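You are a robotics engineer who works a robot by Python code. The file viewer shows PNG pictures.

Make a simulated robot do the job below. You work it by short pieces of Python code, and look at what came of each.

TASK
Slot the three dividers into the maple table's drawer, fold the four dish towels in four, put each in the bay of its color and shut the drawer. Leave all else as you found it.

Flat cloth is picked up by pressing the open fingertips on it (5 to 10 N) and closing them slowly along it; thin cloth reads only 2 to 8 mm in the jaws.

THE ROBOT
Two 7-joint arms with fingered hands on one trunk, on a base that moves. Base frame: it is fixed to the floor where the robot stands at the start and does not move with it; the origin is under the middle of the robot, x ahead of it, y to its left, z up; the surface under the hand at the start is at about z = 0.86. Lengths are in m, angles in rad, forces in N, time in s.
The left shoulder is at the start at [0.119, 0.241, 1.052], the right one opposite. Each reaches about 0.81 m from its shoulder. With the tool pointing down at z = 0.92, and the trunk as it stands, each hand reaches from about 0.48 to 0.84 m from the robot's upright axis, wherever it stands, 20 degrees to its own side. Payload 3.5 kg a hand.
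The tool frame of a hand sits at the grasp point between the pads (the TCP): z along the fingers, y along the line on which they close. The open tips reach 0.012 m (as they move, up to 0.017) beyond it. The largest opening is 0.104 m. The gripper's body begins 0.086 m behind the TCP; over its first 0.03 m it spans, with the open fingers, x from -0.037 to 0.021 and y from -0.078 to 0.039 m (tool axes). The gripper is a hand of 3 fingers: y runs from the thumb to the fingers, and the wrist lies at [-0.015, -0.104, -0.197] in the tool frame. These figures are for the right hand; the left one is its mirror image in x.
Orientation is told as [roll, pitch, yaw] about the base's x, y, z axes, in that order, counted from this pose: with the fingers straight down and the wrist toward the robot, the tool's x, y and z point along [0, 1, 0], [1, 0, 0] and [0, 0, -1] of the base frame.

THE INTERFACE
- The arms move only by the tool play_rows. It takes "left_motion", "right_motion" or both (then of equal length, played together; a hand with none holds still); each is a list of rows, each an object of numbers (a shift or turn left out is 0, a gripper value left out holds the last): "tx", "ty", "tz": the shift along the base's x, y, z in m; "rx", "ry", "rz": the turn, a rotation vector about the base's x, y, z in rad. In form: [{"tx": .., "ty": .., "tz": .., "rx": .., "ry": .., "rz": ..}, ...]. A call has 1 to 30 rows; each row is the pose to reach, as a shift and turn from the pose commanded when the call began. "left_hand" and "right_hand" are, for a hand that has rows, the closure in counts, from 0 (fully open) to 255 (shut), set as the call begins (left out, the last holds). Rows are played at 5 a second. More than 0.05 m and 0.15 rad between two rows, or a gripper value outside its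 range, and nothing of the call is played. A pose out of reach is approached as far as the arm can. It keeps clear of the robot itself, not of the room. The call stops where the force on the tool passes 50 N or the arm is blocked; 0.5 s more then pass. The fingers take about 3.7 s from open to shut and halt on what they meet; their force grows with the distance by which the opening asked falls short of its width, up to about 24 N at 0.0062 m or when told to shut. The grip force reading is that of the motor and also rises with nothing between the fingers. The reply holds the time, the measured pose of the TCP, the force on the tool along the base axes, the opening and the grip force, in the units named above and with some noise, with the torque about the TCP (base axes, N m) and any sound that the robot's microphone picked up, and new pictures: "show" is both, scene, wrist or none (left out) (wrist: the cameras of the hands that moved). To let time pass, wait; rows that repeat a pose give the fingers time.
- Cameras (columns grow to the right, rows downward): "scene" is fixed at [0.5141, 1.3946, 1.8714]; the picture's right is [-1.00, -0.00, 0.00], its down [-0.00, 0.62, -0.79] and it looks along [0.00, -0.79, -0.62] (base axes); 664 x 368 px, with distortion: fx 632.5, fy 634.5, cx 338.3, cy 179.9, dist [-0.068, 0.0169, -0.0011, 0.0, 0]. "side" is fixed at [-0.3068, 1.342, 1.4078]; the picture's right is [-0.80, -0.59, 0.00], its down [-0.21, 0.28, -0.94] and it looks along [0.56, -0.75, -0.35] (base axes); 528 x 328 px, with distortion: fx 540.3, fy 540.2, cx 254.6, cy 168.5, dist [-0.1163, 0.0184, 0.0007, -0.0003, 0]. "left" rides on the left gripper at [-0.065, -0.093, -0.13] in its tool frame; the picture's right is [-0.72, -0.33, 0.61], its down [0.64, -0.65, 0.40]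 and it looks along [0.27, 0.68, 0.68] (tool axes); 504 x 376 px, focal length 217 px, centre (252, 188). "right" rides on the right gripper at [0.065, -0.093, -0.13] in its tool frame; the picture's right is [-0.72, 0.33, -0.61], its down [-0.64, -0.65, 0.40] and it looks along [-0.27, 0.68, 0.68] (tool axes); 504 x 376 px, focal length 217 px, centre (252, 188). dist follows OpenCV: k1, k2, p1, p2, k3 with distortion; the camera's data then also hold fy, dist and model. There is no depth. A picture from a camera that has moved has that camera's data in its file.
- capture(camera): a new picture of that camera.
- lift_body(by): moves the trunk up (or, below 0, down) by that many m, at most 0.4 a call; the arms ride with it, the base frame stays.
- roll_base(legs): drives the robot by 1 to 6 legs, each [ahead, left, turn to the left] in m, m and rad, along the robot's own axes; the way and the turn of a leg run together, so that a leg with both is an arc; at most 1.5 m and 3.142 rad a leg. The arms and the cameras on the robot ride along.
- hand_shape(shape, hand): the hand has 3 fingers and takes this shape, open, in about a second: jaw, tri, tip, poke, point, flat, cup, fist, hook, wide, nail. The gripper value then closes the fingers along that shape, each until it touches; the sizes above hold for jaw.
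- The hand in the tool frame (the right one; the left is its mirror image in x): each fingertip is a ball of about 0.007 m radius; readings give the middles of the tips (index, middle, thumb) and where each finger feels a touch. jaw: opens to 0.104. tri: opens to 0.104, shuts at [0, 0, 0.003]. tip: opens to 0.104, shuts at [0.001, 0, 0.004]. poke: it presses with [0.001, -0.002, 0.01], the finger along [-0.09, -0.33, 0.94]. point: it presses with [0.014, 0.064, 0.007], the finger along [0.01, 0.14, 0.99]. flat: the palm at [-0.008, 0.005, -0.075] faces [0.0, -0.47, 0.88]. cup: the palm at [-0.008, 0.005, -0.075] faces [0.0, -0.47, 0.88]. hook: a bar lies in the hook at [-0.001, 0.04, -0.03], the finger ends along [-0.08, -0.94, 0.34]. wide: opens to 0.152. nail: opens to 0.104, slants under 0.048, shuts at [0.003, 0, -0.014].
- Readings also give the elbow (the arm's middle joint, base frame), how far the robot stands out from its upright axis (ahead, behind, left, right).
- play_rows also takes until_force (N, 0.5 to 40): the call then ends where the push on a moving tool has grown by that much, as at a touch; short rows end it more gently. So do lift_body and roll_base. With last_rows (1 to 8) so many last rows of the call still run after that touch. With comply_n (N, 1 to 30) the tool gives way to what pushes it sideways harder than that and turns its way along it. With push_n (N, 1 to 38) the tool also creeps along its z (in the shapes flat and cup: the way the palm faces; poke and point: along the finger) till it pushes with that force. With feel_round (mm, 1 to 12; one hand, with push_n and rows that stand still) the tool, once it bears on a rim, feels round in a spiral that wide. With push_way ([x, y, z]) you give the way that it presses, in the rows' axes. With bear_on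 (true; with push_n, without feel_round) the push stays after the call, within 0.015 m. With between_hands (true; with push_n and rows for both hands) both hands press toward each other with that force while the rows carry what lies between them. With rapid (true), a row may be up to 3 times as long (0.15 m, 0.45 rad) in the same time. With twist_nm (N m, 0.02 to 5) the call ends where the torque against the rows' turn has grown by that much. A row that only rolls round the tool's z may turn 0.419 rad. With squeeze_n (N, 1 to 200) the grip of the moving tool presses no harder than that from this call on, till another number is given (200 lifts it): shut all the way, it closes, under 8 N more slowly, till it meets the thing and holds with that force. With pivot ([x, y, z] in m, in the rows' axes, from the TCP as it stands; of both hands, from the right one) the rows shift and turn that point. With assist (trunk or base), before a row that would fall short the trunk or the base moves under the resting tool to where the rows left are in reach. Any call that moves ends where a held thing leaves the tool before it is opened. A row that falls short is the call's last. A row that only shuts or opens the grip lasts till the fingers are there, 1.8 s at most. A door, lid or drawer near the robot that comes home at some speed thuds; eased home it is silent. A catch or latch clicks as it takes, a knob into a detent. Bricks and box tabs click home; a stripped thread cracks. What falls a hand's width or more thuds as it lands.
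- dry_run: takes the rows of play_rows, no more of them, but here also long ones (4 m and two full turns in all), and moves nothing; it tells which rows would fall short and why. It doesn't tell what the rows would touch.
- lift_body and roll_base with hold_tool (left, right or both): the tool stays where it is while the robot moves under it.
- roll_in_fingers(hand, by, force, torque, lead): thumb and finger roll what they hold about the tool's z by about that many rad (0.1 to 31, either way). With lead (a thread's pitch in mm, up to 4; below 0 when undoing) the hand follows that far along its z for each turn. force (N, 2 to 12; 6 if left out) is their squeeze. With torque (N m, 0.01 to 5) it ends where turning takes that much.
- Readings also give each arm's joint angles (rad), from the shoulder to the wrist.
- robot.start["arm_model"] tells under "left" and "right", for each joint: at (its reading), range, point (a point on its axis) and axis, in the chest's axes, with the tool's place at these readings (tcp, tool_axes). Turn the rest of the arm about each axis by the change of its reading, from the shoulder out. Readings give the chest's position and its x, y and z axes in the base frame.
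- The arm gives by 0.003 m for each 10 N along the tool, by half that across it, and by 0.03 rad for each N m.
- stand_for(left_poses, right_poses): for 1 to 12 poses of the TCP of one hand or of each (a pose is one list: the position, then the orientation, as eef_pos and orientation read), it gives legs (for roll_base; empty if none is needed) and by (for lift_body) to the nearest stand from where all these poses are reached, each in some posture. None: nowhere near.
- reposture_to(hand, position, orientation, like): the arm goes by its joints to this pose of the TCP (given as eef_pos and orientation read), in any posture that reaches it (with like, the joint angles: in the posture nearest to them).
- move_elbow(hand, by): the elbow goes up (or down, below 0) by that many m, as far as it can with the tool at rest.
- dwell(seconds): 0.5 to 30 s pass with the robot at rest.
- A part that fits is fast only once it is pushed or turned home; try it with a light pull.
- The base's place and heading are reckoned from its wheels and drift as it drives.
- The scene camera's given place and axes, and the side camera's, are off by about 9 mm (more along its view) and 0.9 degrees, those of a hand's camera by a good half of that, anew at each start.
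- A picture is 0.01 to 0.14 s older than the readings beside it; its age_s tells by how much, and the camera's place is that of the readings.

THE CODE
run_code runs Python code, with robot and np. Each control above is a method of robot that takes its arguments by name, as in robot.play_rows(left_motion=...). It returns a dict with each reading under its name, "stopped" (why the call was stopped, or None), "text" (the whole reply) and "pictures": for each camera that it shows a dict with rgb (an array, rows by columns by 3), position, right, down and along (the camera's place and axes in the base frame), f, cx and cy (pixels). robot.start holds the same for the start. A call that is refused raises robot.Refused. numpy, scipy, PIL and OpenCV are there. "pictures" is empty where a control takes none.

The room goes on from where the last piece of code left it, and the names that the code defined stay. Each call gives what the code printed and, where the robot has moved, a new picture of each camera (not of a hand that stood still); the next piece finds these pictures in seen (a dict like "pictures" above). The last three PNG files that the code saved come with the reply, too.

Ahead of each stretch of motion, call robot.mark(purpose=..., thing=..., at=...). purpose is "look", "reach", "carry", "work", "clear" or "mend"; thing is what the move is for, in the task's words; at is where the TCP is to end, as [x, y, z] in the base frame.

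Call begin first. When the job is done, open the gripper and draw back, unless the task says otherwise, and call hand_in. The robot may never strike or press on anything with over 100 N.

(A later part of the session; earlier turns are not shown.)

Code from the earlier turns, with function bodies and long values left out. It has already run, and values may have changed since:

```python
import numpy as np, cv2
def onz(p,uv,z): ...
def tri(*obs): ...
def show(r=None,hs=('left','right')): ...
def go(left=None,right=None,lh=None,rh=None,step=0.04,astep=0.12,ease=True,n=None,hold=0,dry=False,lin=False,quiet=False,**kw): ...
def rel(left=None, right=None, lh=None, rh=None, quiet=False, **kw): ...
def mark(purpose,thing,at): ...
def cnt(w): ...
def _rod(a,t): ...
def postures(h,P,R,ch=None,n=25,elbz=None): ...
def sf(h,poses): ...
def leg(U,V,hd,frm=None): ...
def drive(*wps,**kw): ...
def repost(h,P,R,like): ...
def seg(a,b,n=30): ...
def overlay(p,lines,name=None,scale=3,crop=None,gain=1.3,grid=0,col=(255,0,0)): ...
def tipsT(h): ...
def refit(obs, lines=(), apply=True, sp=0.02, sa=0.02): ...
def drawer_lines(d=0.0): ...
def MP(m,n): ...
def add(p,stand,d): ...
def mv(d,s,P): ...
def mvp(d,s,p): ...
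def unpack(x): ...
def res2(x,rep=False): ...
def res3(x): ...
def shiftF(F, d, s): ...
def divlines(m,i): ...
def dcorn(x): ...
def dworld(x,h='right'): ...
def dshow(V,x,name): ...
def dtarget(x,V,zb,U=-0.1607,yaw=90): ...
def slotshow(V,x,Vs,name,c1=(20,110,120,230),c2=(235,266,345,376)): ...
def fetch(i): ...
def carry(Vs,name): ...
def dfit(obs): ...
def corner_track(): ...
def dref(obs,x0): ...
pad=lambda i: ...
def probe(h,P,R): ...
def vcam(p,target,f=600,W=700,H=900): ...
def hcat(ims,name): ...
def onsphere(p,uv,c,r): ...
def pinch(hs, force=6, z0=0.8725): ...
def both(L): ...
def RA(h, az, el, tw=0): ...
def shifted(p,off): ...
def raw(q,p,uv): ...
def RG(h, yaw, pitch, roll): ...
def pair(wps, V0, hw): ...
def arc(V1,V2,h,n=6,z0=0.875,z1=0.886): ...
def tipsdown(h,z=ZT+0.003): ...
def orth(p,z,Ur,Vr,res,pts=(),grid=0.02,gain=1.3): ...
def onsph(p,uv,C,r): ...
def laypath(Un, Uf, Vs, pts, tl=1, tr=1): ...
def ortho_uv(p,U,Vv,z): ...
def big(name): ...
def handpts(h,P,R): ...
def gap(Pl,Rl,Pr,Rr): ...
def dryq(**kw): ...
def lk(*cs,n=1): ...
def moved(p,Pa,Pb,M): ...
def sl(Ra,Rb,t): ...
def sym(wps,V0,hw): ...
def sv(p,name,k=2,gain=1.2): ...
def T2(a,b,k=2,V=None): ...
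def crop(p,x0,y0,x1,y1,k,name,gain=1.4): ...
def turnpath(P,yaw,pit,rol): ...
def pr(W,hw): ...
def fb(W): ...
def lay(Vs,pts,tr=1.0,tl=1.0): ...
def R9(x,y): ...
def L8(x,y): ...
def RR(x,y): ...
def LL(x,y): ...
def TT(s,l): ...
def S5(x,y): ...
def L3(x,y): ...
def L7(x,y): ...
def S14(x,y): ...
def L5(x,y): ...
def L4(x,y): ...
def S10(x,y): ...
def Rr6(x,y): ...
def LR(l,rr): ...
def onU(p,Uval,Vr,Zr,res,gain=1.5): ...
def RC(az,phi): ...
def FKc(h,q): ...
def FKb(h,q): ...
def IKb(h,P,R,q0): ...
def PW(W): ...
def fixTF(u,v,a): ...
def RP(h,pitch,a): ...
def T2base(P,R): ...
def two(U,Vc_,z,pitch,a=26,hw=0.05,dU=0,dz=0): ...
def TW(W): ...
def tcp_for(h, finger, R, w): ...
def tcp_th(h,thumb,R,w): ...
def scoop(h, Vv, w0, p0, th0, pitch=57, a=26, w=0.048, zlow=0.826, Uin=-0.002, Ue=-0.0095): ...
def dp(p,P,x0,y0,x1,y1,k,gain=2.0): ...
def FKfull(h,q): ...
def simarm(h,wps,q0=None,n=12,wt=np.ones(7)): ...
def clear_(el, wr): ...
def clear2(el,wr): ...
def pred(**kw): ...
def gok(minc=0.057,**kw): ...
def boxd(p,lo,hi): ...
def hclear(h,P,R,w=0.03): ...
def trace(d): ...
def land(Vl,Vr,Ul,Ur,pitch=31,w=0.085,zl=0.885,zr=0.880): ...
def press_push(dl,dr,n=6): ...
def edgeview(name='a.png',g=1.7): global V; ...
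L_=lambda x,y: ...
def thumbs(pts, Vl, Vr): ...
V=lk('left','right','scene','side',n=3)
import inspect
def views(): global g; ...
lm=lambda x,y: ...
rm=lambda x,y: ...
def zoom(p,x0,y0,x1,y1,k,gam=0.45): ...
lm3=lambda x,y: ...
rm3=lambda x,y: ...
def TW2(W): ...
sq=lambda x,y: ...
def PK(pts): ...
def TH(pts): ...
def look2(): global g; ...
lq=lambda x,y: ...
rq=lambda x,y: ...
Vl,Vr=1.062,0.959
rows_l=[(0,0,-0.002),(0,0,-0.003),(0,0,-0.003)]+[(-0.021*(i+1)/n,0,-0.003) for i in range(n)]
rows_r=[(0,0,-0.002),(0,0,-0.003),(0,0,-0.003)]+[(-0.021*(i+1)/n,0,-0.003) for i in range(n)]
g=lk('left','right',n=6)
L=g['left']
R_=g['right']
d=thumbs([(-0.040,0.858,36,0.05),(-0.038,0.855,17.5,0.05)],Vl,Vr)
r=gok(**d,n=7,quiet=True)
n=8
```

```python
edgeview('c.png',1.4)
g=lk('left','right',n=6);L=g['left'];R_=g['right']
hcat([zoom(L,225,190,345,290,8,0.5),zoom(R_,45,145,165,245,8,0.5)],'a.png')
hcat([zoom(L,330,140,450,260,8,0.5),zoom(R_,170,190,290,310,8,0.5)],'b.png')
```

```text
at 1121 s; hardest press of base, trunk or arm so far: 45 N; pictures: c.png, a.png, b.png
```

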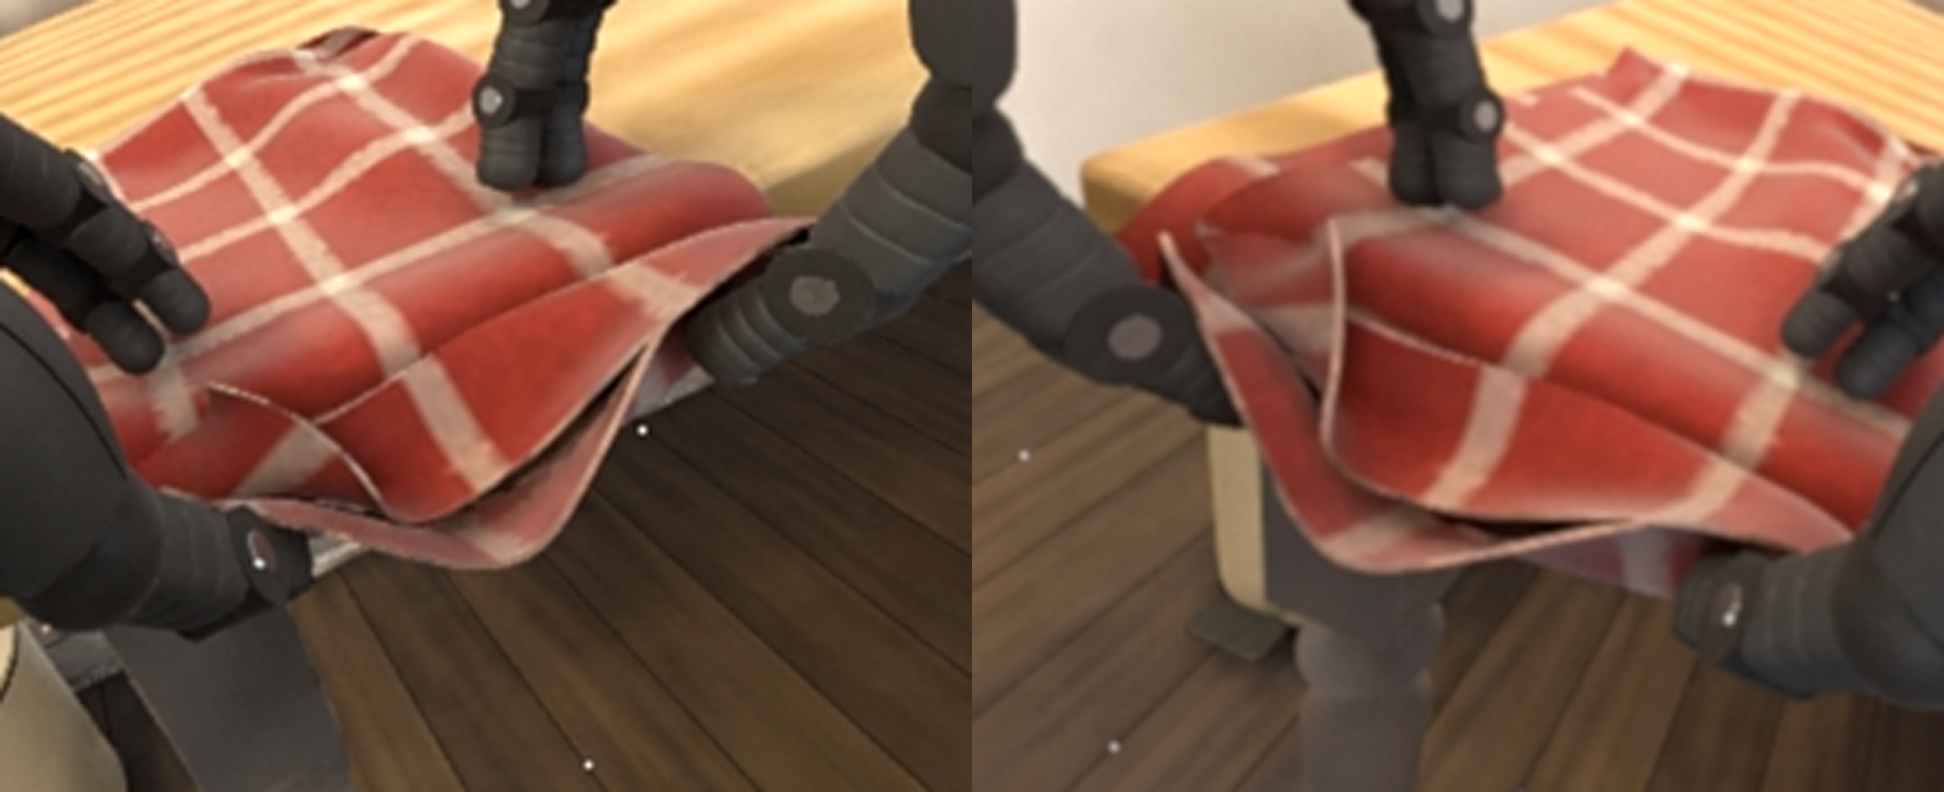

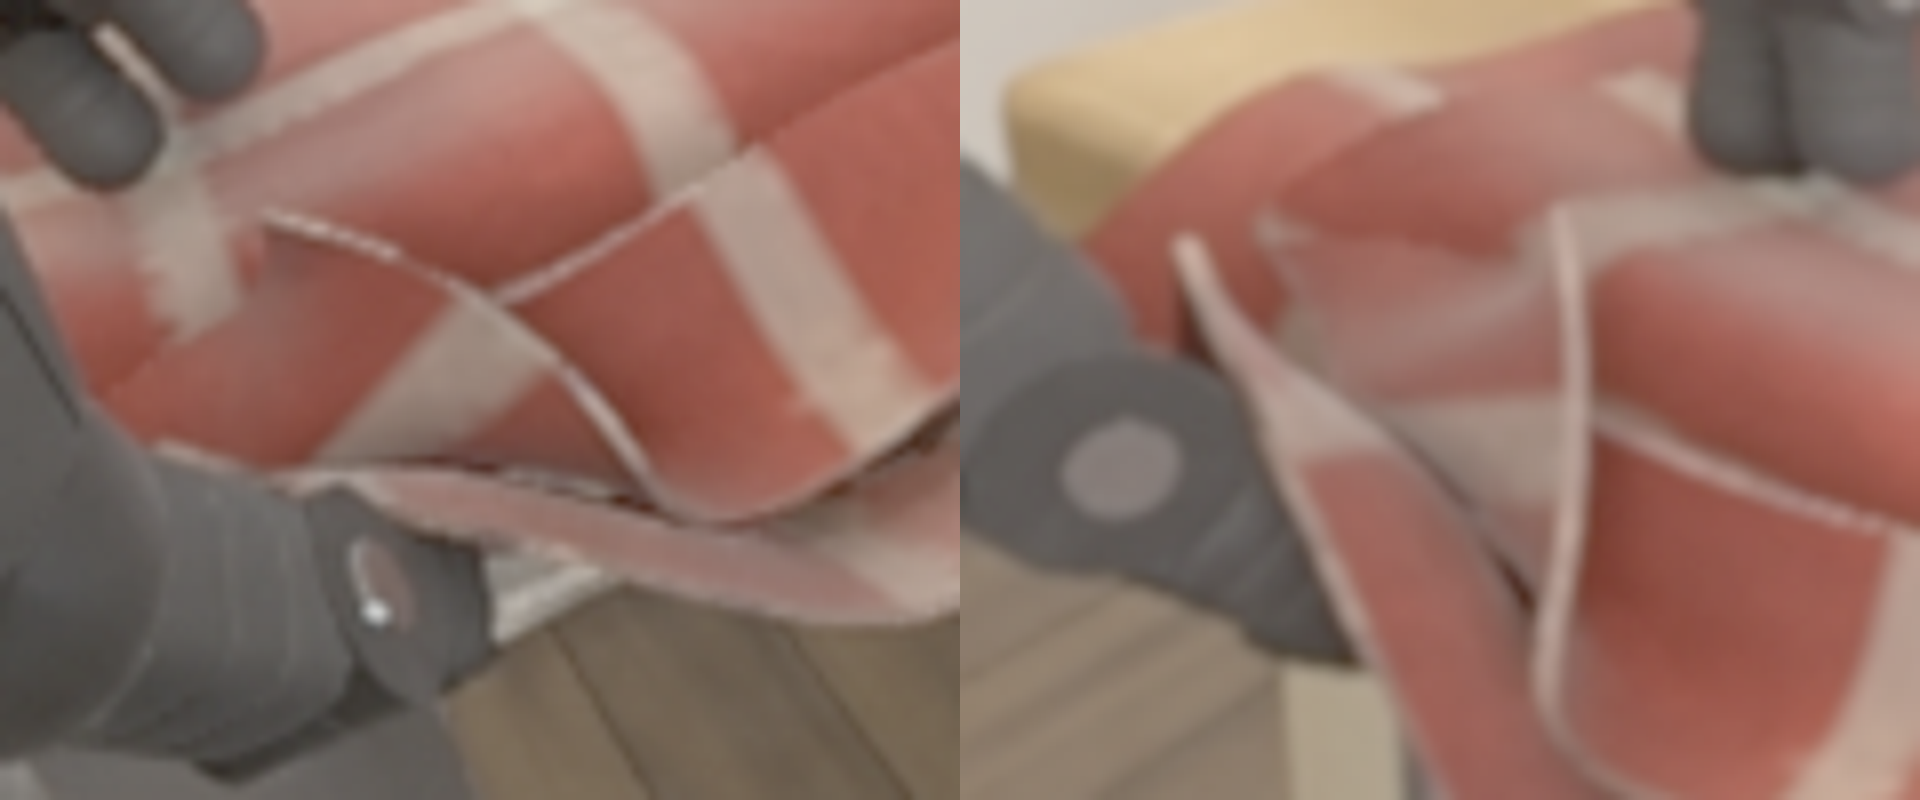

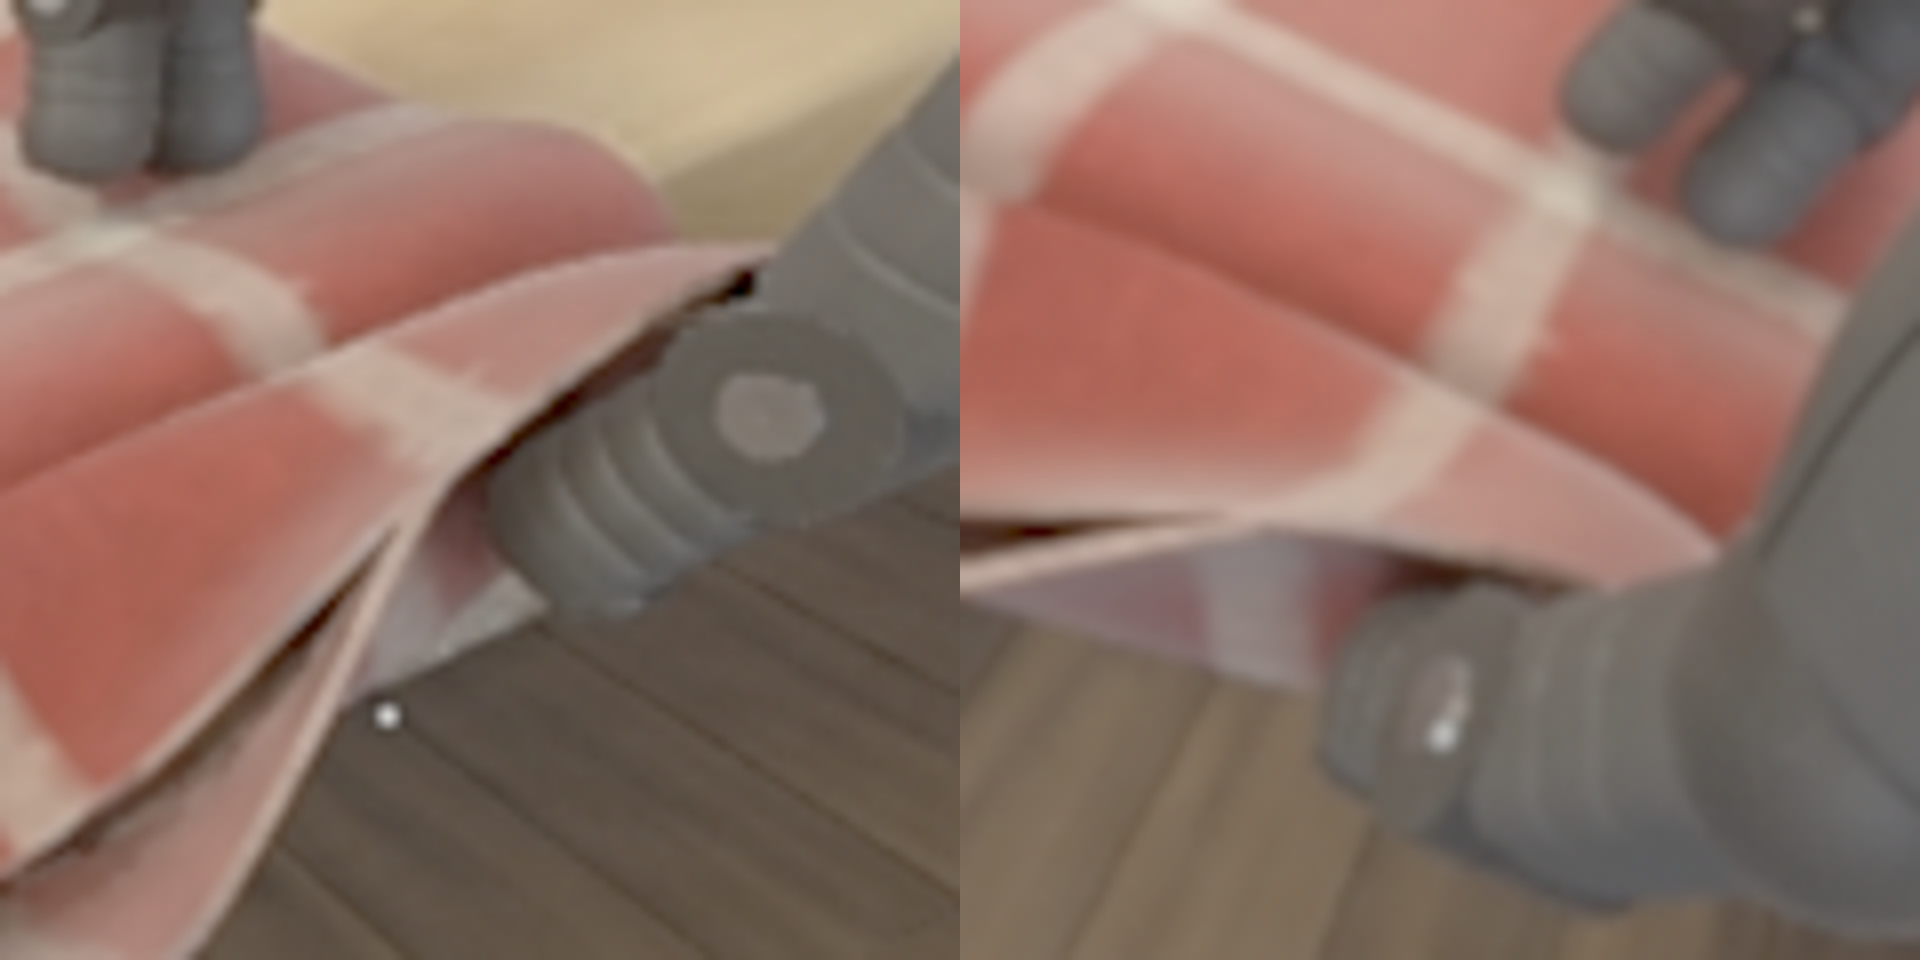

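```python
def pz(w,zth=0.853,zf=0.8665): return float(np.degrees(np.arcsin((zf-zth+0.0035)/(0.9*(w+0.015)))))
print([round(pz(w),1) for w in (0.05,0.066,0.082,0.04,0.03,0.02)])
r=gok(**thumbs([(-0.038,0.853,pz(0.05),0.05)],Vl,Vr),n=2,quiet=True)
d=thumbs([(-0.036,0.853,pz(0.066),0.066),(-0.033,0.853,pz(0.082),0.082)],Vl,Vr)
r=gok(**d,lh=cnt(0.082),rh=cnt(0.082),n=6,ease=False)
print(np.round(tipsT('left'),4),np.round(tipsT('right'),4))
edgeview('c.png',1.4)
```

```text
[16.9, 13.5, 11.2, 20.1, 24.8, 32.7]
pred {'left': (np.float64(0.195), [-0.33, 1.29, 1.15], [2.27, 0.27, -2.5, 1.29, 1.15, -0.17, 1.81]), 'right': (np.float64(0.195), [-0.34, 0.68, 0.98], [1.6, 0.31, -1.23, 1.18, 0.87, -0.83, 1.02])}
t=1123.9 stopped=None base [-0.737  0.995 -1.289] chest z 1.0541
  left [0.0167 1.0649 0.8686] [  0.4  11.4 -25.8] F [-1.4  2.4 10.8] w 0.0546 gf 2.3 elb [-0.33  1.31  1.12] q [2.17, 0.36, -2.27, 1.28, 1.22, -0.31, 1.55]
  right [0.0143 0.9586 0.8675] [-0.1 11.5 25.8] F [-2.1 -0.5  6.6] w 0.0821 gf 4.7 elb [-0.33  0.68  0.98] q [1.6, 0.31, -1.23, 1.18, 0.86, -0.84, 1.03]
  | left joints allow a turn about the tool's z of: [0.175, -1.396]
  | right joints allow a turn about the tool's z of: [1.047, -0.349]
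  | hardest press of base, trunk or arm so far: 45 N
  | stops so far: 1
[[ 0.0456  1.0575  0.8728]
 [ 0.0607  1.0724  0.8707]
 [-0.0144  1.0624  0.8595]] [[ 0.0578  0.9665  0.8744]
 [ 0.0635  0.951   0.8697]
 [-0.0284  0.9605  0.8549]]
at 1124 s; hardest press of base, trunk or arm so far: 45 N; pictures: scene, right, left, side, c.png
```

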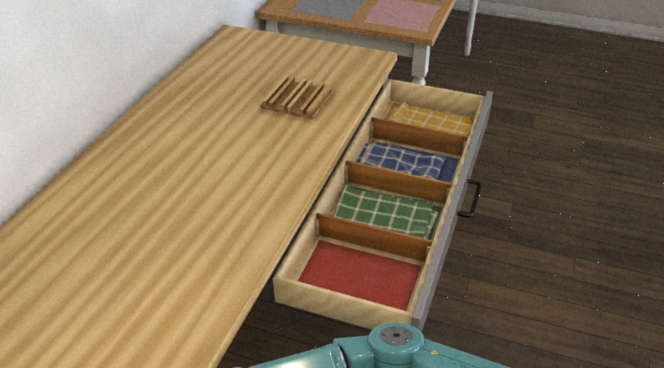

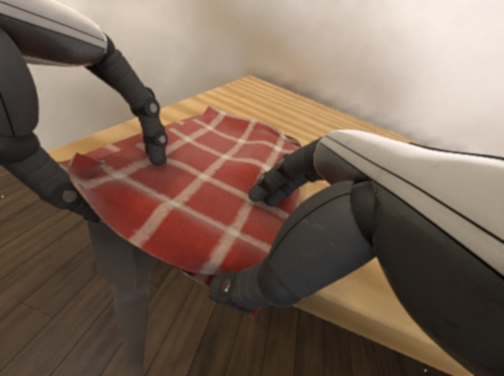

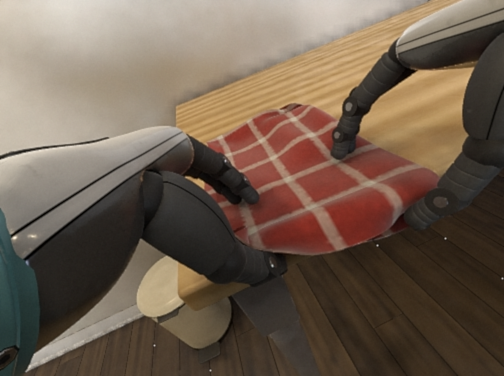

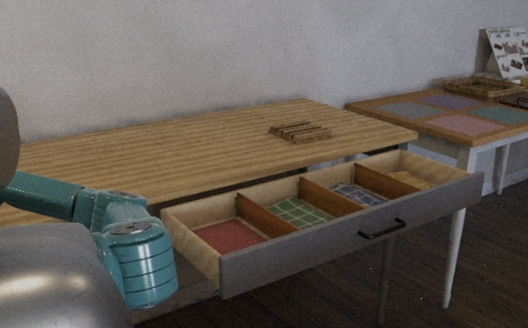

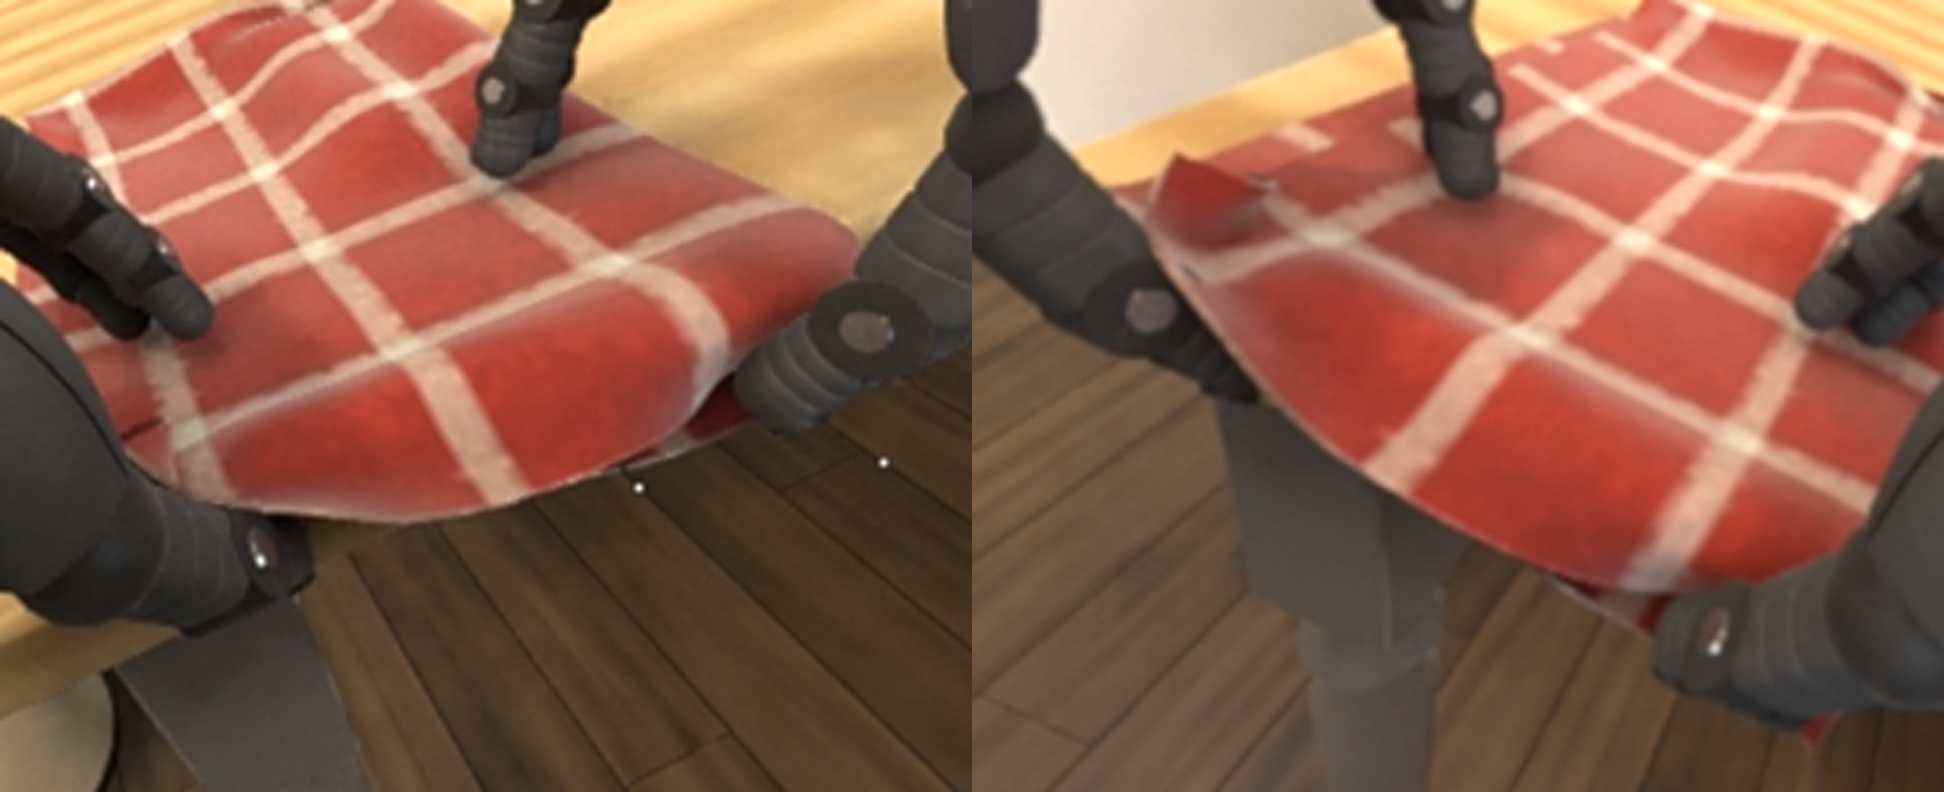

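```python
g=lk('left','right',n=8);L=g['left'];R_=g['right']
hcat([zoom(L,215,195,335,295,8,0.45),zoom(R_,40,140,160,240,8,0.45)],'a.png')
hcat([zoom(L,335,145,455,265,8,0.45),zoom(R_,160,215,280,335,8,0.45)],'b.png')
for nme,a,b in [('x3',(612,267),(1737,443)),('x2',(403,352),(1523,338)),('x1',(190,437),(1323,237)),('top s2',(508,500),(1385,482)),('top s3',(700,395),(1650,585))]:
    print(nme,tri((L,lm(*a)),(R_,rm(*b))))
```

```text
x3 (array([0.0123, 0.9684, 0.8631]), [0.1, 0.0])
x2 (array([0.0135, 1.019 , 0.8644]), [0.2, 0.2])
x1 (array([0.016 , 1.0692, 0.8649]), [0.4, 0.4])
top s2 (array([-0.0263,  1.0203,  0.8607]), [0.3, 0.3])
top s3 (array([-0.0173,  0.9719,  0.851 ]), [0.1, 0.1])
at 1124 s; hardest press of base, trunk or arm so far: 45 N; pictures: a.png, b.png
```

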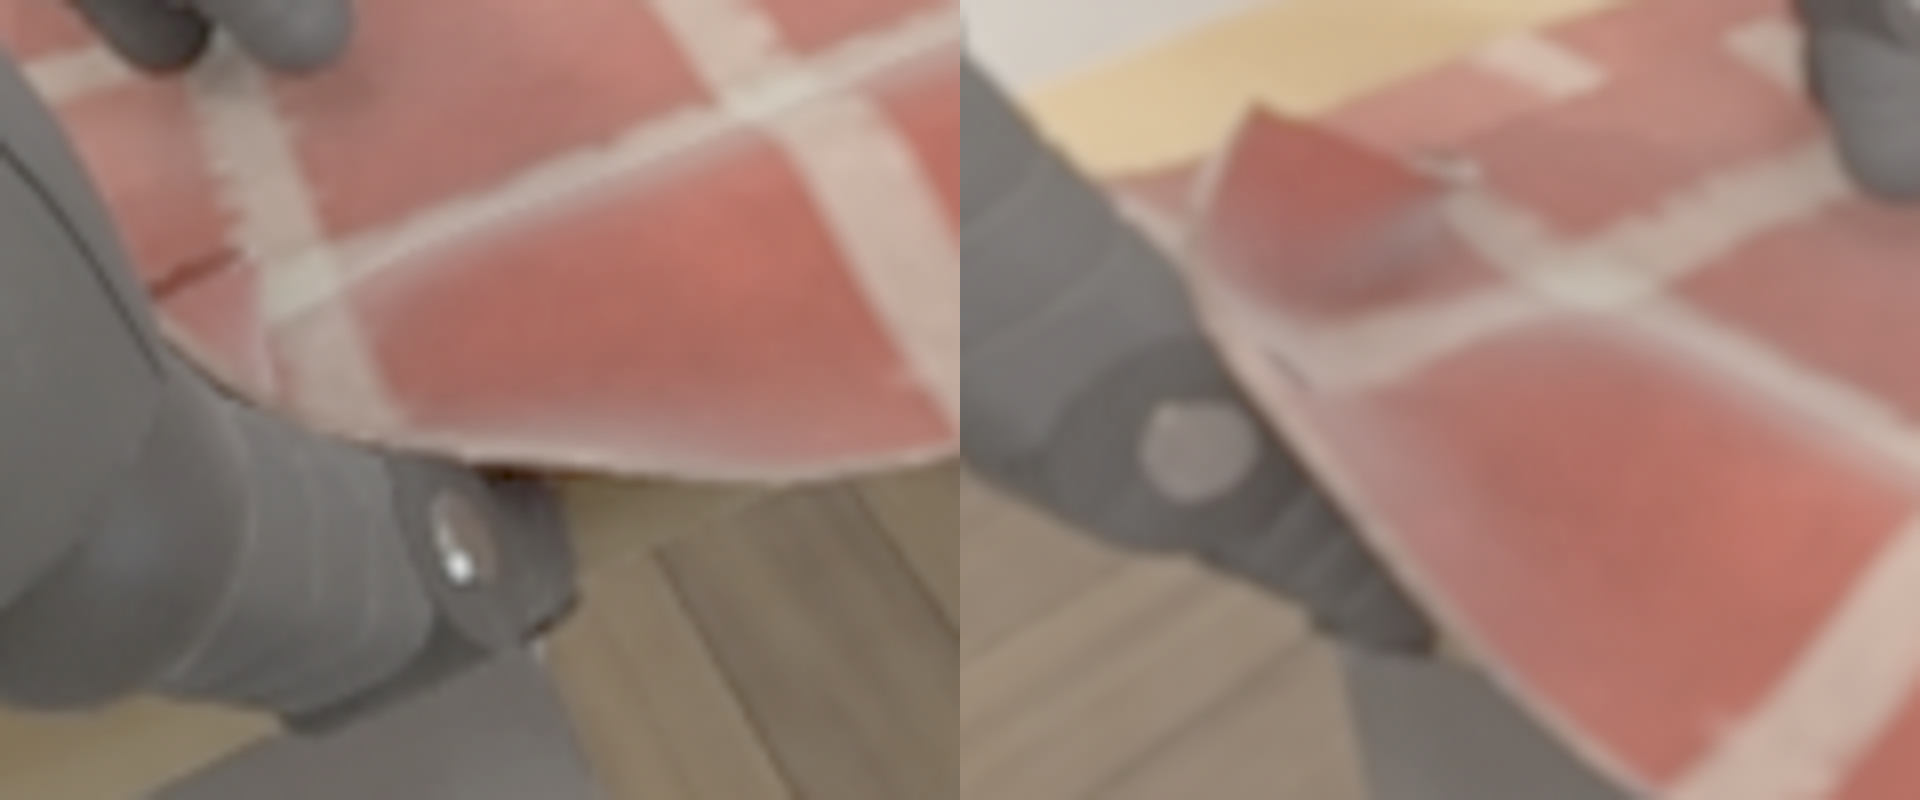

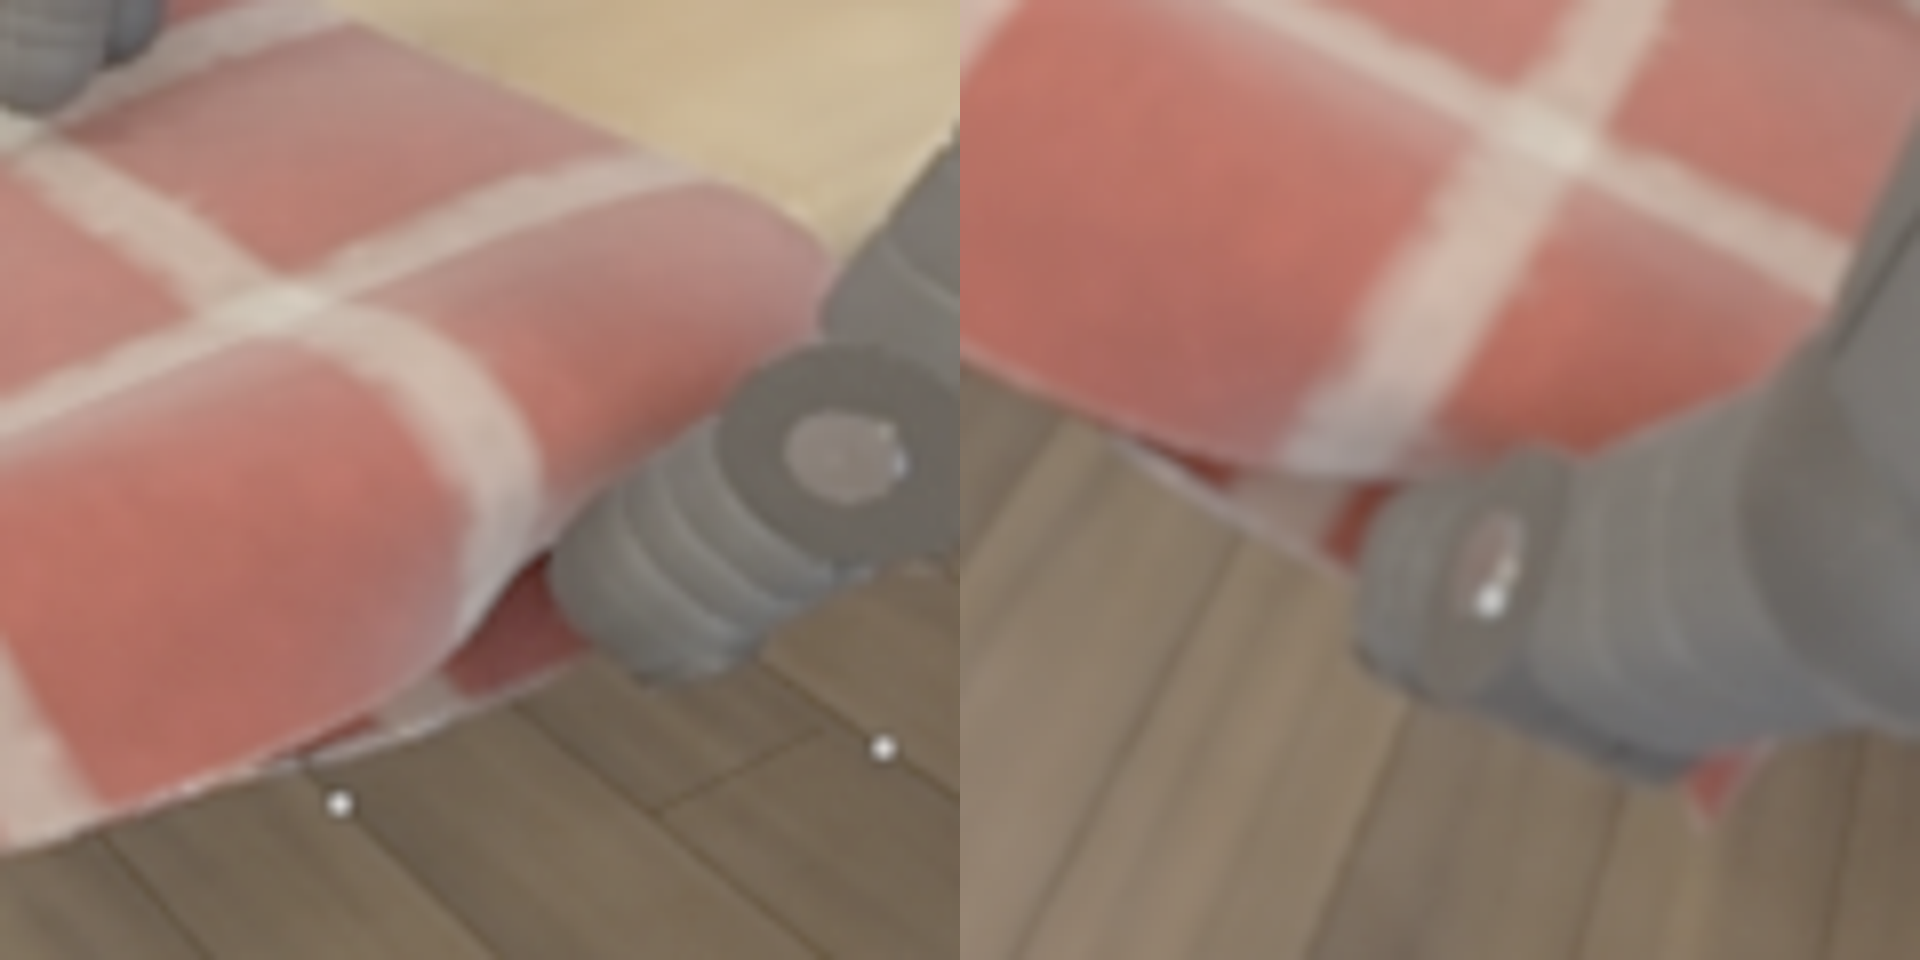

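```python
import inspect
show()
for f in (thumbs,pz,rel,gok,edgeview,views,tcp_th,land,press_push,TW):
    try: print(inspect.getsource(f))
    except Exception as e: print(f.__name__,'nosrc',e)
views()
```

```text
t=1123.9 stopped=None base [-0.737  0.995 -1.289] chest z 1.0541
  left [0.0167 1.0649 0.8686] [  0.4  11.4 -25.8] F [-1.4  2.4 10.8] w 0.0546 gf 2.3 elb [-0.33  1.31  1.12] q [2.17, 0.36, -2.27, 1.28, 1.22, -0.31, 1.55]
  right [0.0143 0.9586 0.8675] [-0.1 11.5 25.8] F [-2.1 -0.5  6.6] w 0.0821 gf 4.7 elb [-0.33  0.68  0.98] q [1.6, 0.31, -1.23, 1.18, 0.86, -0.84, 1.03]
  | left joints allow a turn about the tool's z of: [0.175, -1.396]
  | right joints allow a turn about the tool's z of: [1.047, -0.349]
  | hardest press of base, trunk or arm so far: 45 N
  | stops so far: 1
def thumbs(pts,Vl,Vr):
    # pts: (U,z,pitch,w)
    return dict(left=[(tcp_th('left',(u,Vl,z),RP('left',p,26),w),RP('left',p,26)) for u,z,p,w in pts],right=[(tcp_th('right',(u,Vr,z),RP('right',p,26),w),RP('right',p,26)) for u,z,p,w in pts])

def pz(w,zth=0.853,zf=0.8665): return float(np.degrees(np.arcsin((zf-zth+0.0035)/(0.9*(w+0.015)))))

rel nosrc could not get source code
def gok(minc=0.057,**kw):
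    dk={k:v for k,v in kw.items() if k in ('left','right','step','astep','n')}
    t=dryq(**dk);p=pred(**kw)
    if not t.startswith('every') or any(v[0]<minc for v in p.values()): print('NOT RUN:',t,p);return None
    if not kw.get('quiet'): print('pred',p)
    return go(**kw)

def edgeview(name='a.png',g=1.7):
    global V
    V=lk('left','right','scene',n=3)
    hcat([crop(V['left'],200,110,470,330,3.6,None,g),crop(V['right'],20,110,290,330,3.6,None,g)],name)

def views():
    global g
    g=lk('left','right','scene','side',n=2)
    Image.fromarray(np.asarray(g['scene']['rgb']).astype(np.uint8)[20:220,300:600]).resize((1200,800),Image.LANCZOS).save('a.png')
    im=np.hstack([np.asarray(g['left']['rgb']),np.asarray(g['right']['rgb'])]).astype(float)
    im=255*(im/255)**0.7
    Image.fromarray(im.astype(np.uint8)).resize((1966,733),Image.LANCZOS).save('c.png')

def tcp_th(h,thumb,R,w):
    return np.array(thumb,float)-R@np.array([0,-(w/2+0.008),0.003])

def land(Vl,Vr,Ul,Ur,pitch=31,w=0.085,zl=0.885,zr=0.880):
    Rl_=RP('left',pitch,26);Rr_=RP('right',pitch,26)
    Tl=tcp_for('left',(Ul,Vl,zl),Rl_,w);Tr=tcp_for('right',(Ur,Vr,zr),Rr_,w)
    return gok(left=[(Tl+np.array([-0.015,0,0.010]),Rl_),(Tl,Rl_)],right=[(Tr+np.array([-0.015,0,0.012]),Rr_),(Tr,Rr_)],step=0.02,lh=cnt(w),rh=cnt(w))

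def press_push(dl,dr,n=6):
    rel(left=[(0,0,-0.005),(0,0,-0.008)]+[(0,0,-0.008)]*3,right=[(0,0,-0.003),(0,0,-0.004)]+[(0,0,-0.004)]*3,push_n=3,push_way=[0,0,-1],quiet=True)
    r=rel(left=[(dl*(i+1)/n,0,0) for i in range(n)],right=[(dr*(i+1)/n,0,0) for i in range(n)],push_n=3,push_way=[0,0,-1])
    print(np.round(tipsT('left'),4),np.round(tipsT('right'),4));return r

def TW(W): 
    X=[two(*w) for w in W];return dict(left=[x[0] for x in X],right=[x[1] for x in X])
at 1124 s; hardest press of base, trunk or arm so far: 45 N; pictures: a.png, c.png
```

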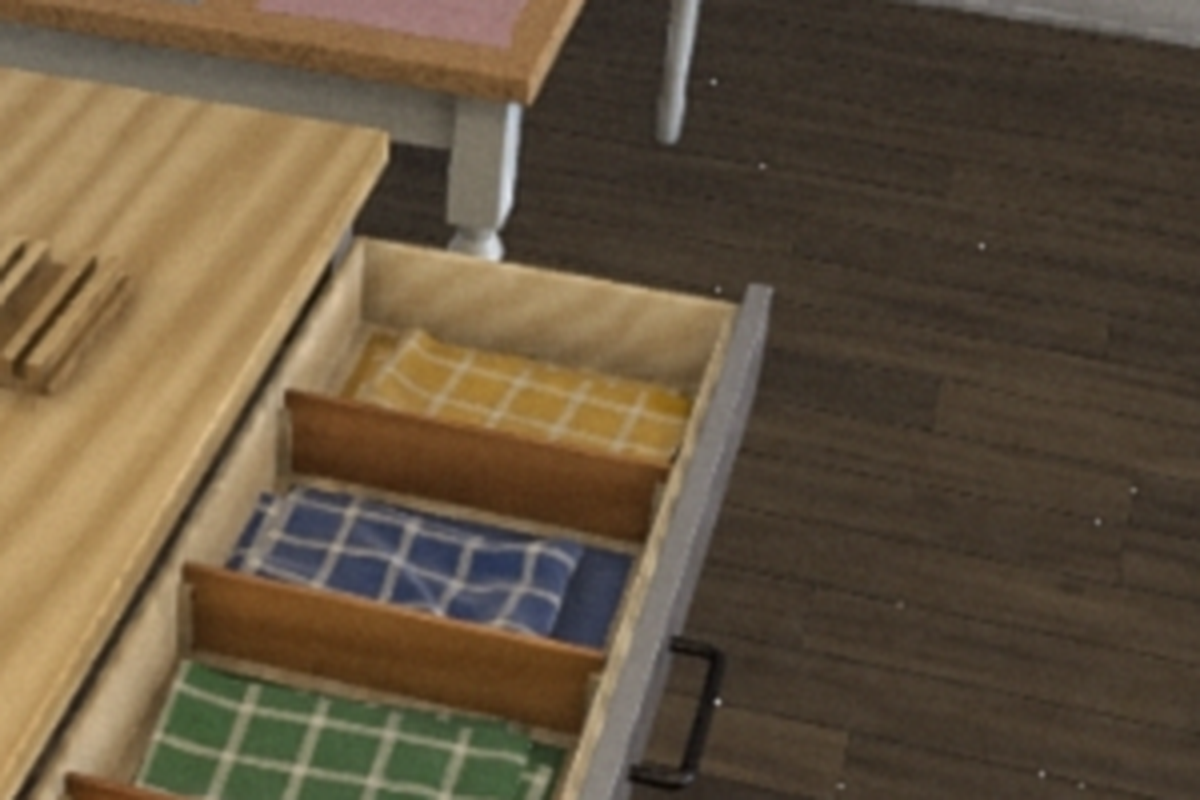

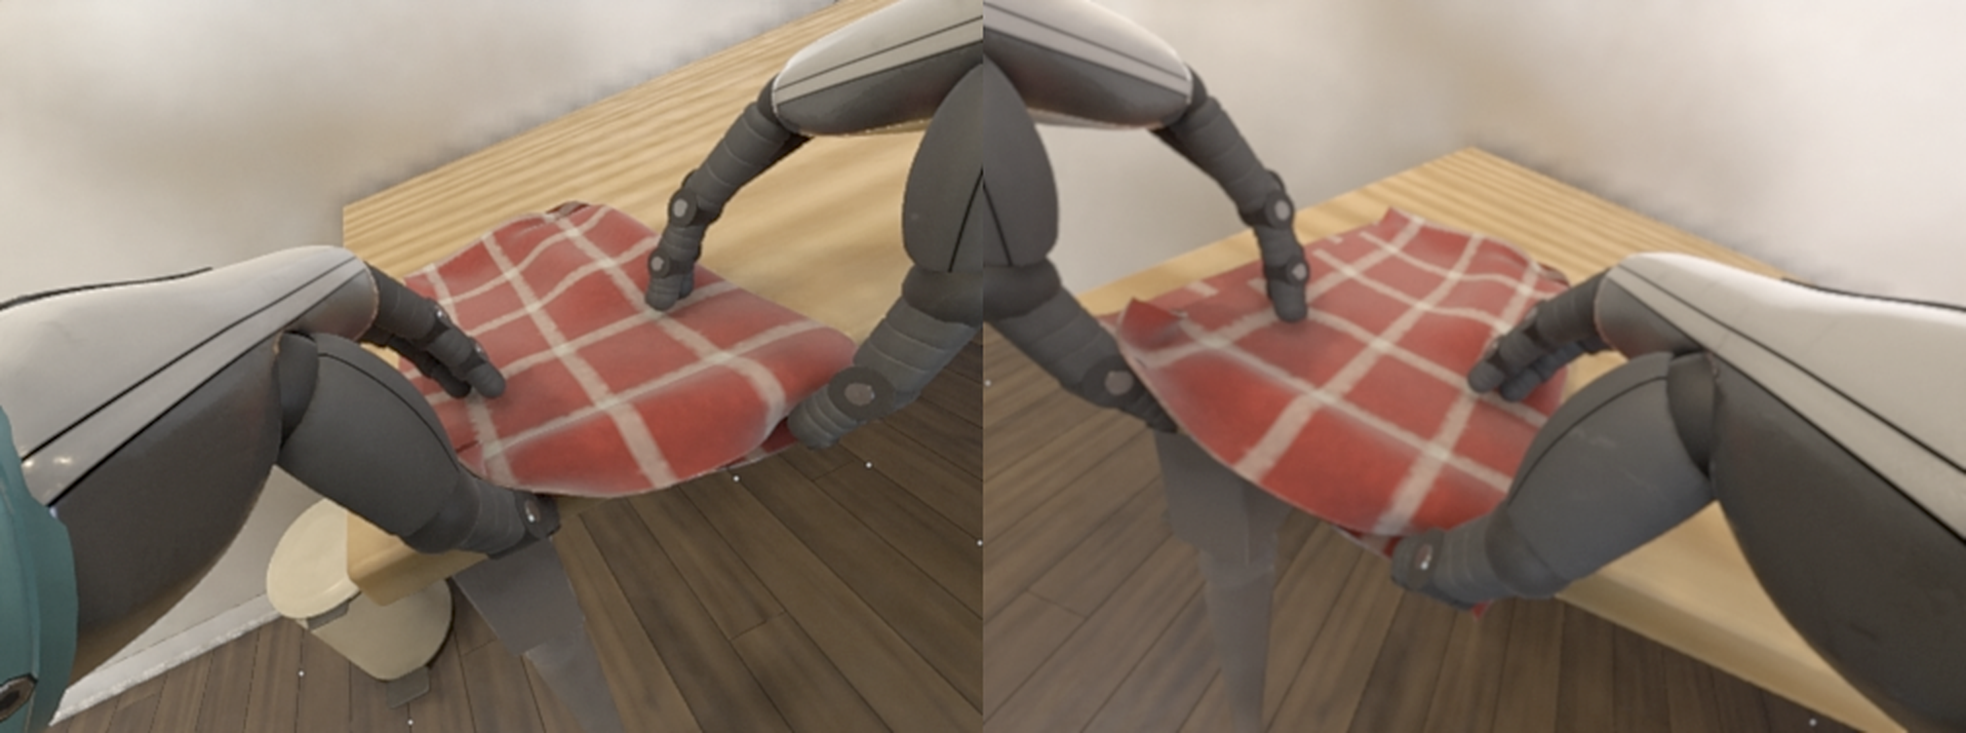

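```python
edgeview('a.png',1.9)
print(np.round(tipsT('left'),4),np.round(tipsT('right'),4))
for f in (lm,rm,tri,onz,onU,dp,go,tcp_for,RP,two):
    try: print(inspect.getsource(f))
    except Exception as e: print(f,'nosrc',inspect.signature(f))
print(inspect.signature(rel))
```

```text
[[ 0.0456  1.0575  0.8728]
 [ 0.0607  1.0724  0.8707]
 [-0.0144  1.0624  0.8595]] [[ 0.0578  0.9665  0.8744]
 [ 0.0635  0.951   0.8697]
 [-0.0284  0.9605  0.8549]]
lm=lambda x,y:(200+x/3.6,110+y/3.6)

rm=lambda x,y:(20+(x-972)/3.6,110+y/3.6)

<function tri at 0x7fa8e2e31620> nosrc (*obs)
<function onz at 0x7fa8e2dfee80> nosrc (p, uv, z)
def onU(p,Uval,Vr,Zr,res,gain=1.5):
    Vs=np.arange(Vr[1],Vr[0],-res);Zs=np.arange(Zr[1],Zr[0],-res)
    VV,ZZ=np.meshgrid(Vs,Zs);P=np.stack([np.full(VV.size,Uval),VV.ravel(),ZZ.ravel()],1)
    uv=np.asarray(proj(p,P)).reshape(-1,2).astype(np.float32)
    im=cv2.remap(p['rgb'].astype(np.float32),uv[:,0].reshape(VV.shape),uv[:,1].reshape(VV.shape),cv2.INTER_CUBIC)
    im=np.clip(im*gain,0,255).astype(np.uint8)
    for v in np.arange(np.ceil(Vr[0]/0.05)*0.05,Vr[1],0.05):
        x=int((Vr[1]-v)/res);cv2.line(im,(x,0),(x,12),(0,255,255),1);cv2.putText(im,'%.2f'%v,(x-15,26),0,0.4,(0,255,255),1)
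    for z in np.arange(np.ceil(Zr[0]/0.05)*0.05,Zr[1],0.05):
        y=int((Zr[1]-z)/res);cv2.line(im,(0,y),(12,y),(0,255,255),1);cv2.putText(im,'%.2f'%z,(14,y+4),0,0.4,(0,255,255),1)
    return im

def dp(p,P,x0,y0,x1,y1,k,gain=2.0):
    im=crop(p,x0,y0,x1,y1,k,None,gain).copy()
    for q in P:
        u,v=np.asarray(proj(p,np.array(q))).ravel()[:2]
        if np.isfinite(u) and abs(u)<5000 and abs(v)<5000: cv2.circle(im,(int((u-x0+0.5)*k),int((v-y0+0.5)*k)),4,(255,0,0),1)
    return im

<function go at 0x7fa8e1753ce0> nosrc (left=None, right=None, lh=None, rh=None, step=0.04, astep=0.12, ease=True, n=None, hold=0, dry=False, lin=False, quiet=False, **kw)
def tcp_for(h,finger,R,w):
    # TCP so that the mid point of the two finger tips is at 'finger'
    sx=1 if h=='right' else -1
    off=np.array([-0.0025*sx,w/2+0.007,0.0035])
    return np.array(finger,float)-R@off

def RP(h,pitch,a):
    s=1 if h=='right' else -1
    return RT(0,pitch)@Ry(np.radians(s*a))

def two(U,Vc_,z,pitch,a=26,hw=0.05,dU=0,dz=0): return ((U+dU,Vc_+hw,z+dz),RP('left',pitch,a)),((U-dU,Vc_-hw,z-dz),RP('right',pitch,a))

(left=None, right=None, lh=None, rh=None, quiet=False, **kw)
at 1124 s; hardest press of base, trunk or arm so far: 45 N; pictures: a.png
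```

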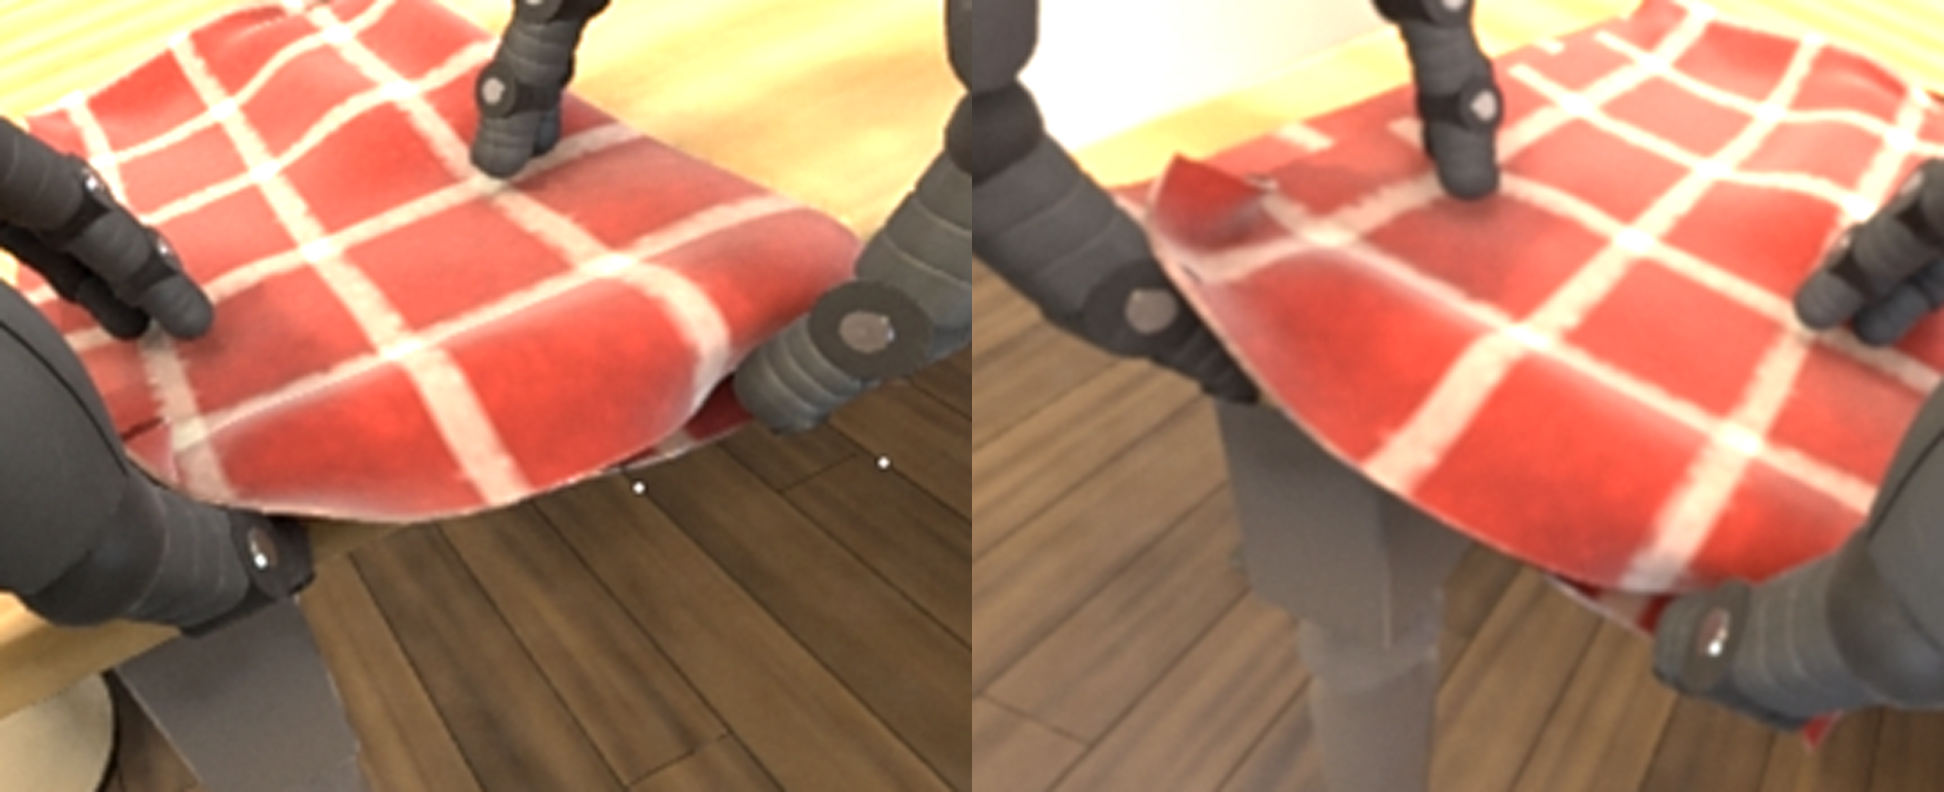

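```python
L,Rr=V['left'],V['right']
for nm,a,b in [('top hem right stripe',(700,412),(1650,588)),('bottom hem right stripe',(680,445),(1620,618)),('top hem mid stripe',(505,503),(1388,482)),('cross mid',(400,350),(1525,338)),('cross right',(610,265),(1738,440))]:
    print(nm,tri((L,lm(*a)),(Rr,rm(*b))))
for u in (-0.005,-0.01,-0.015,-0.02):
    p=Rr; 
    d=np.asarray(onz(p,rm(1812,745),0.83)); c=np.asarray(onz(p,rm(1812,745),0.80))
    t=(u-d[0])/(c[0]-d[0]); print(u,np.round(d+t*(c-d),4))
```

```text
top hem right stripe (array([-0.0167,  0.972 ,  0.8469]), [1.9, 2.0])
bottom hem right stripe (array([-0.0176,  0.9754,  0.8373]), [0.4, 0.4])
top hem mid stripe (array([-0.0255,  1.0205,  0.8592]), [0.6, 0.6])
cross mid (array([0.0147, 1.0191, 0.8637]), [0.2, 0.2])
cross right (array([0.0128, 0.9685, 0.8634]), [0.1, 0.1])
-0.005 [-0.005   0.9253  0.7981]
-0.01 [-0.01    0.9271  0.8082]
-0.015 [-0.015   0.9289  0.8182]
-0.02 [-0.02    0.9308  0.8283]
at 1124 s; hardest press of base, trunk or arm so far: 45 N; pictures: none, as the robot has not moved
```

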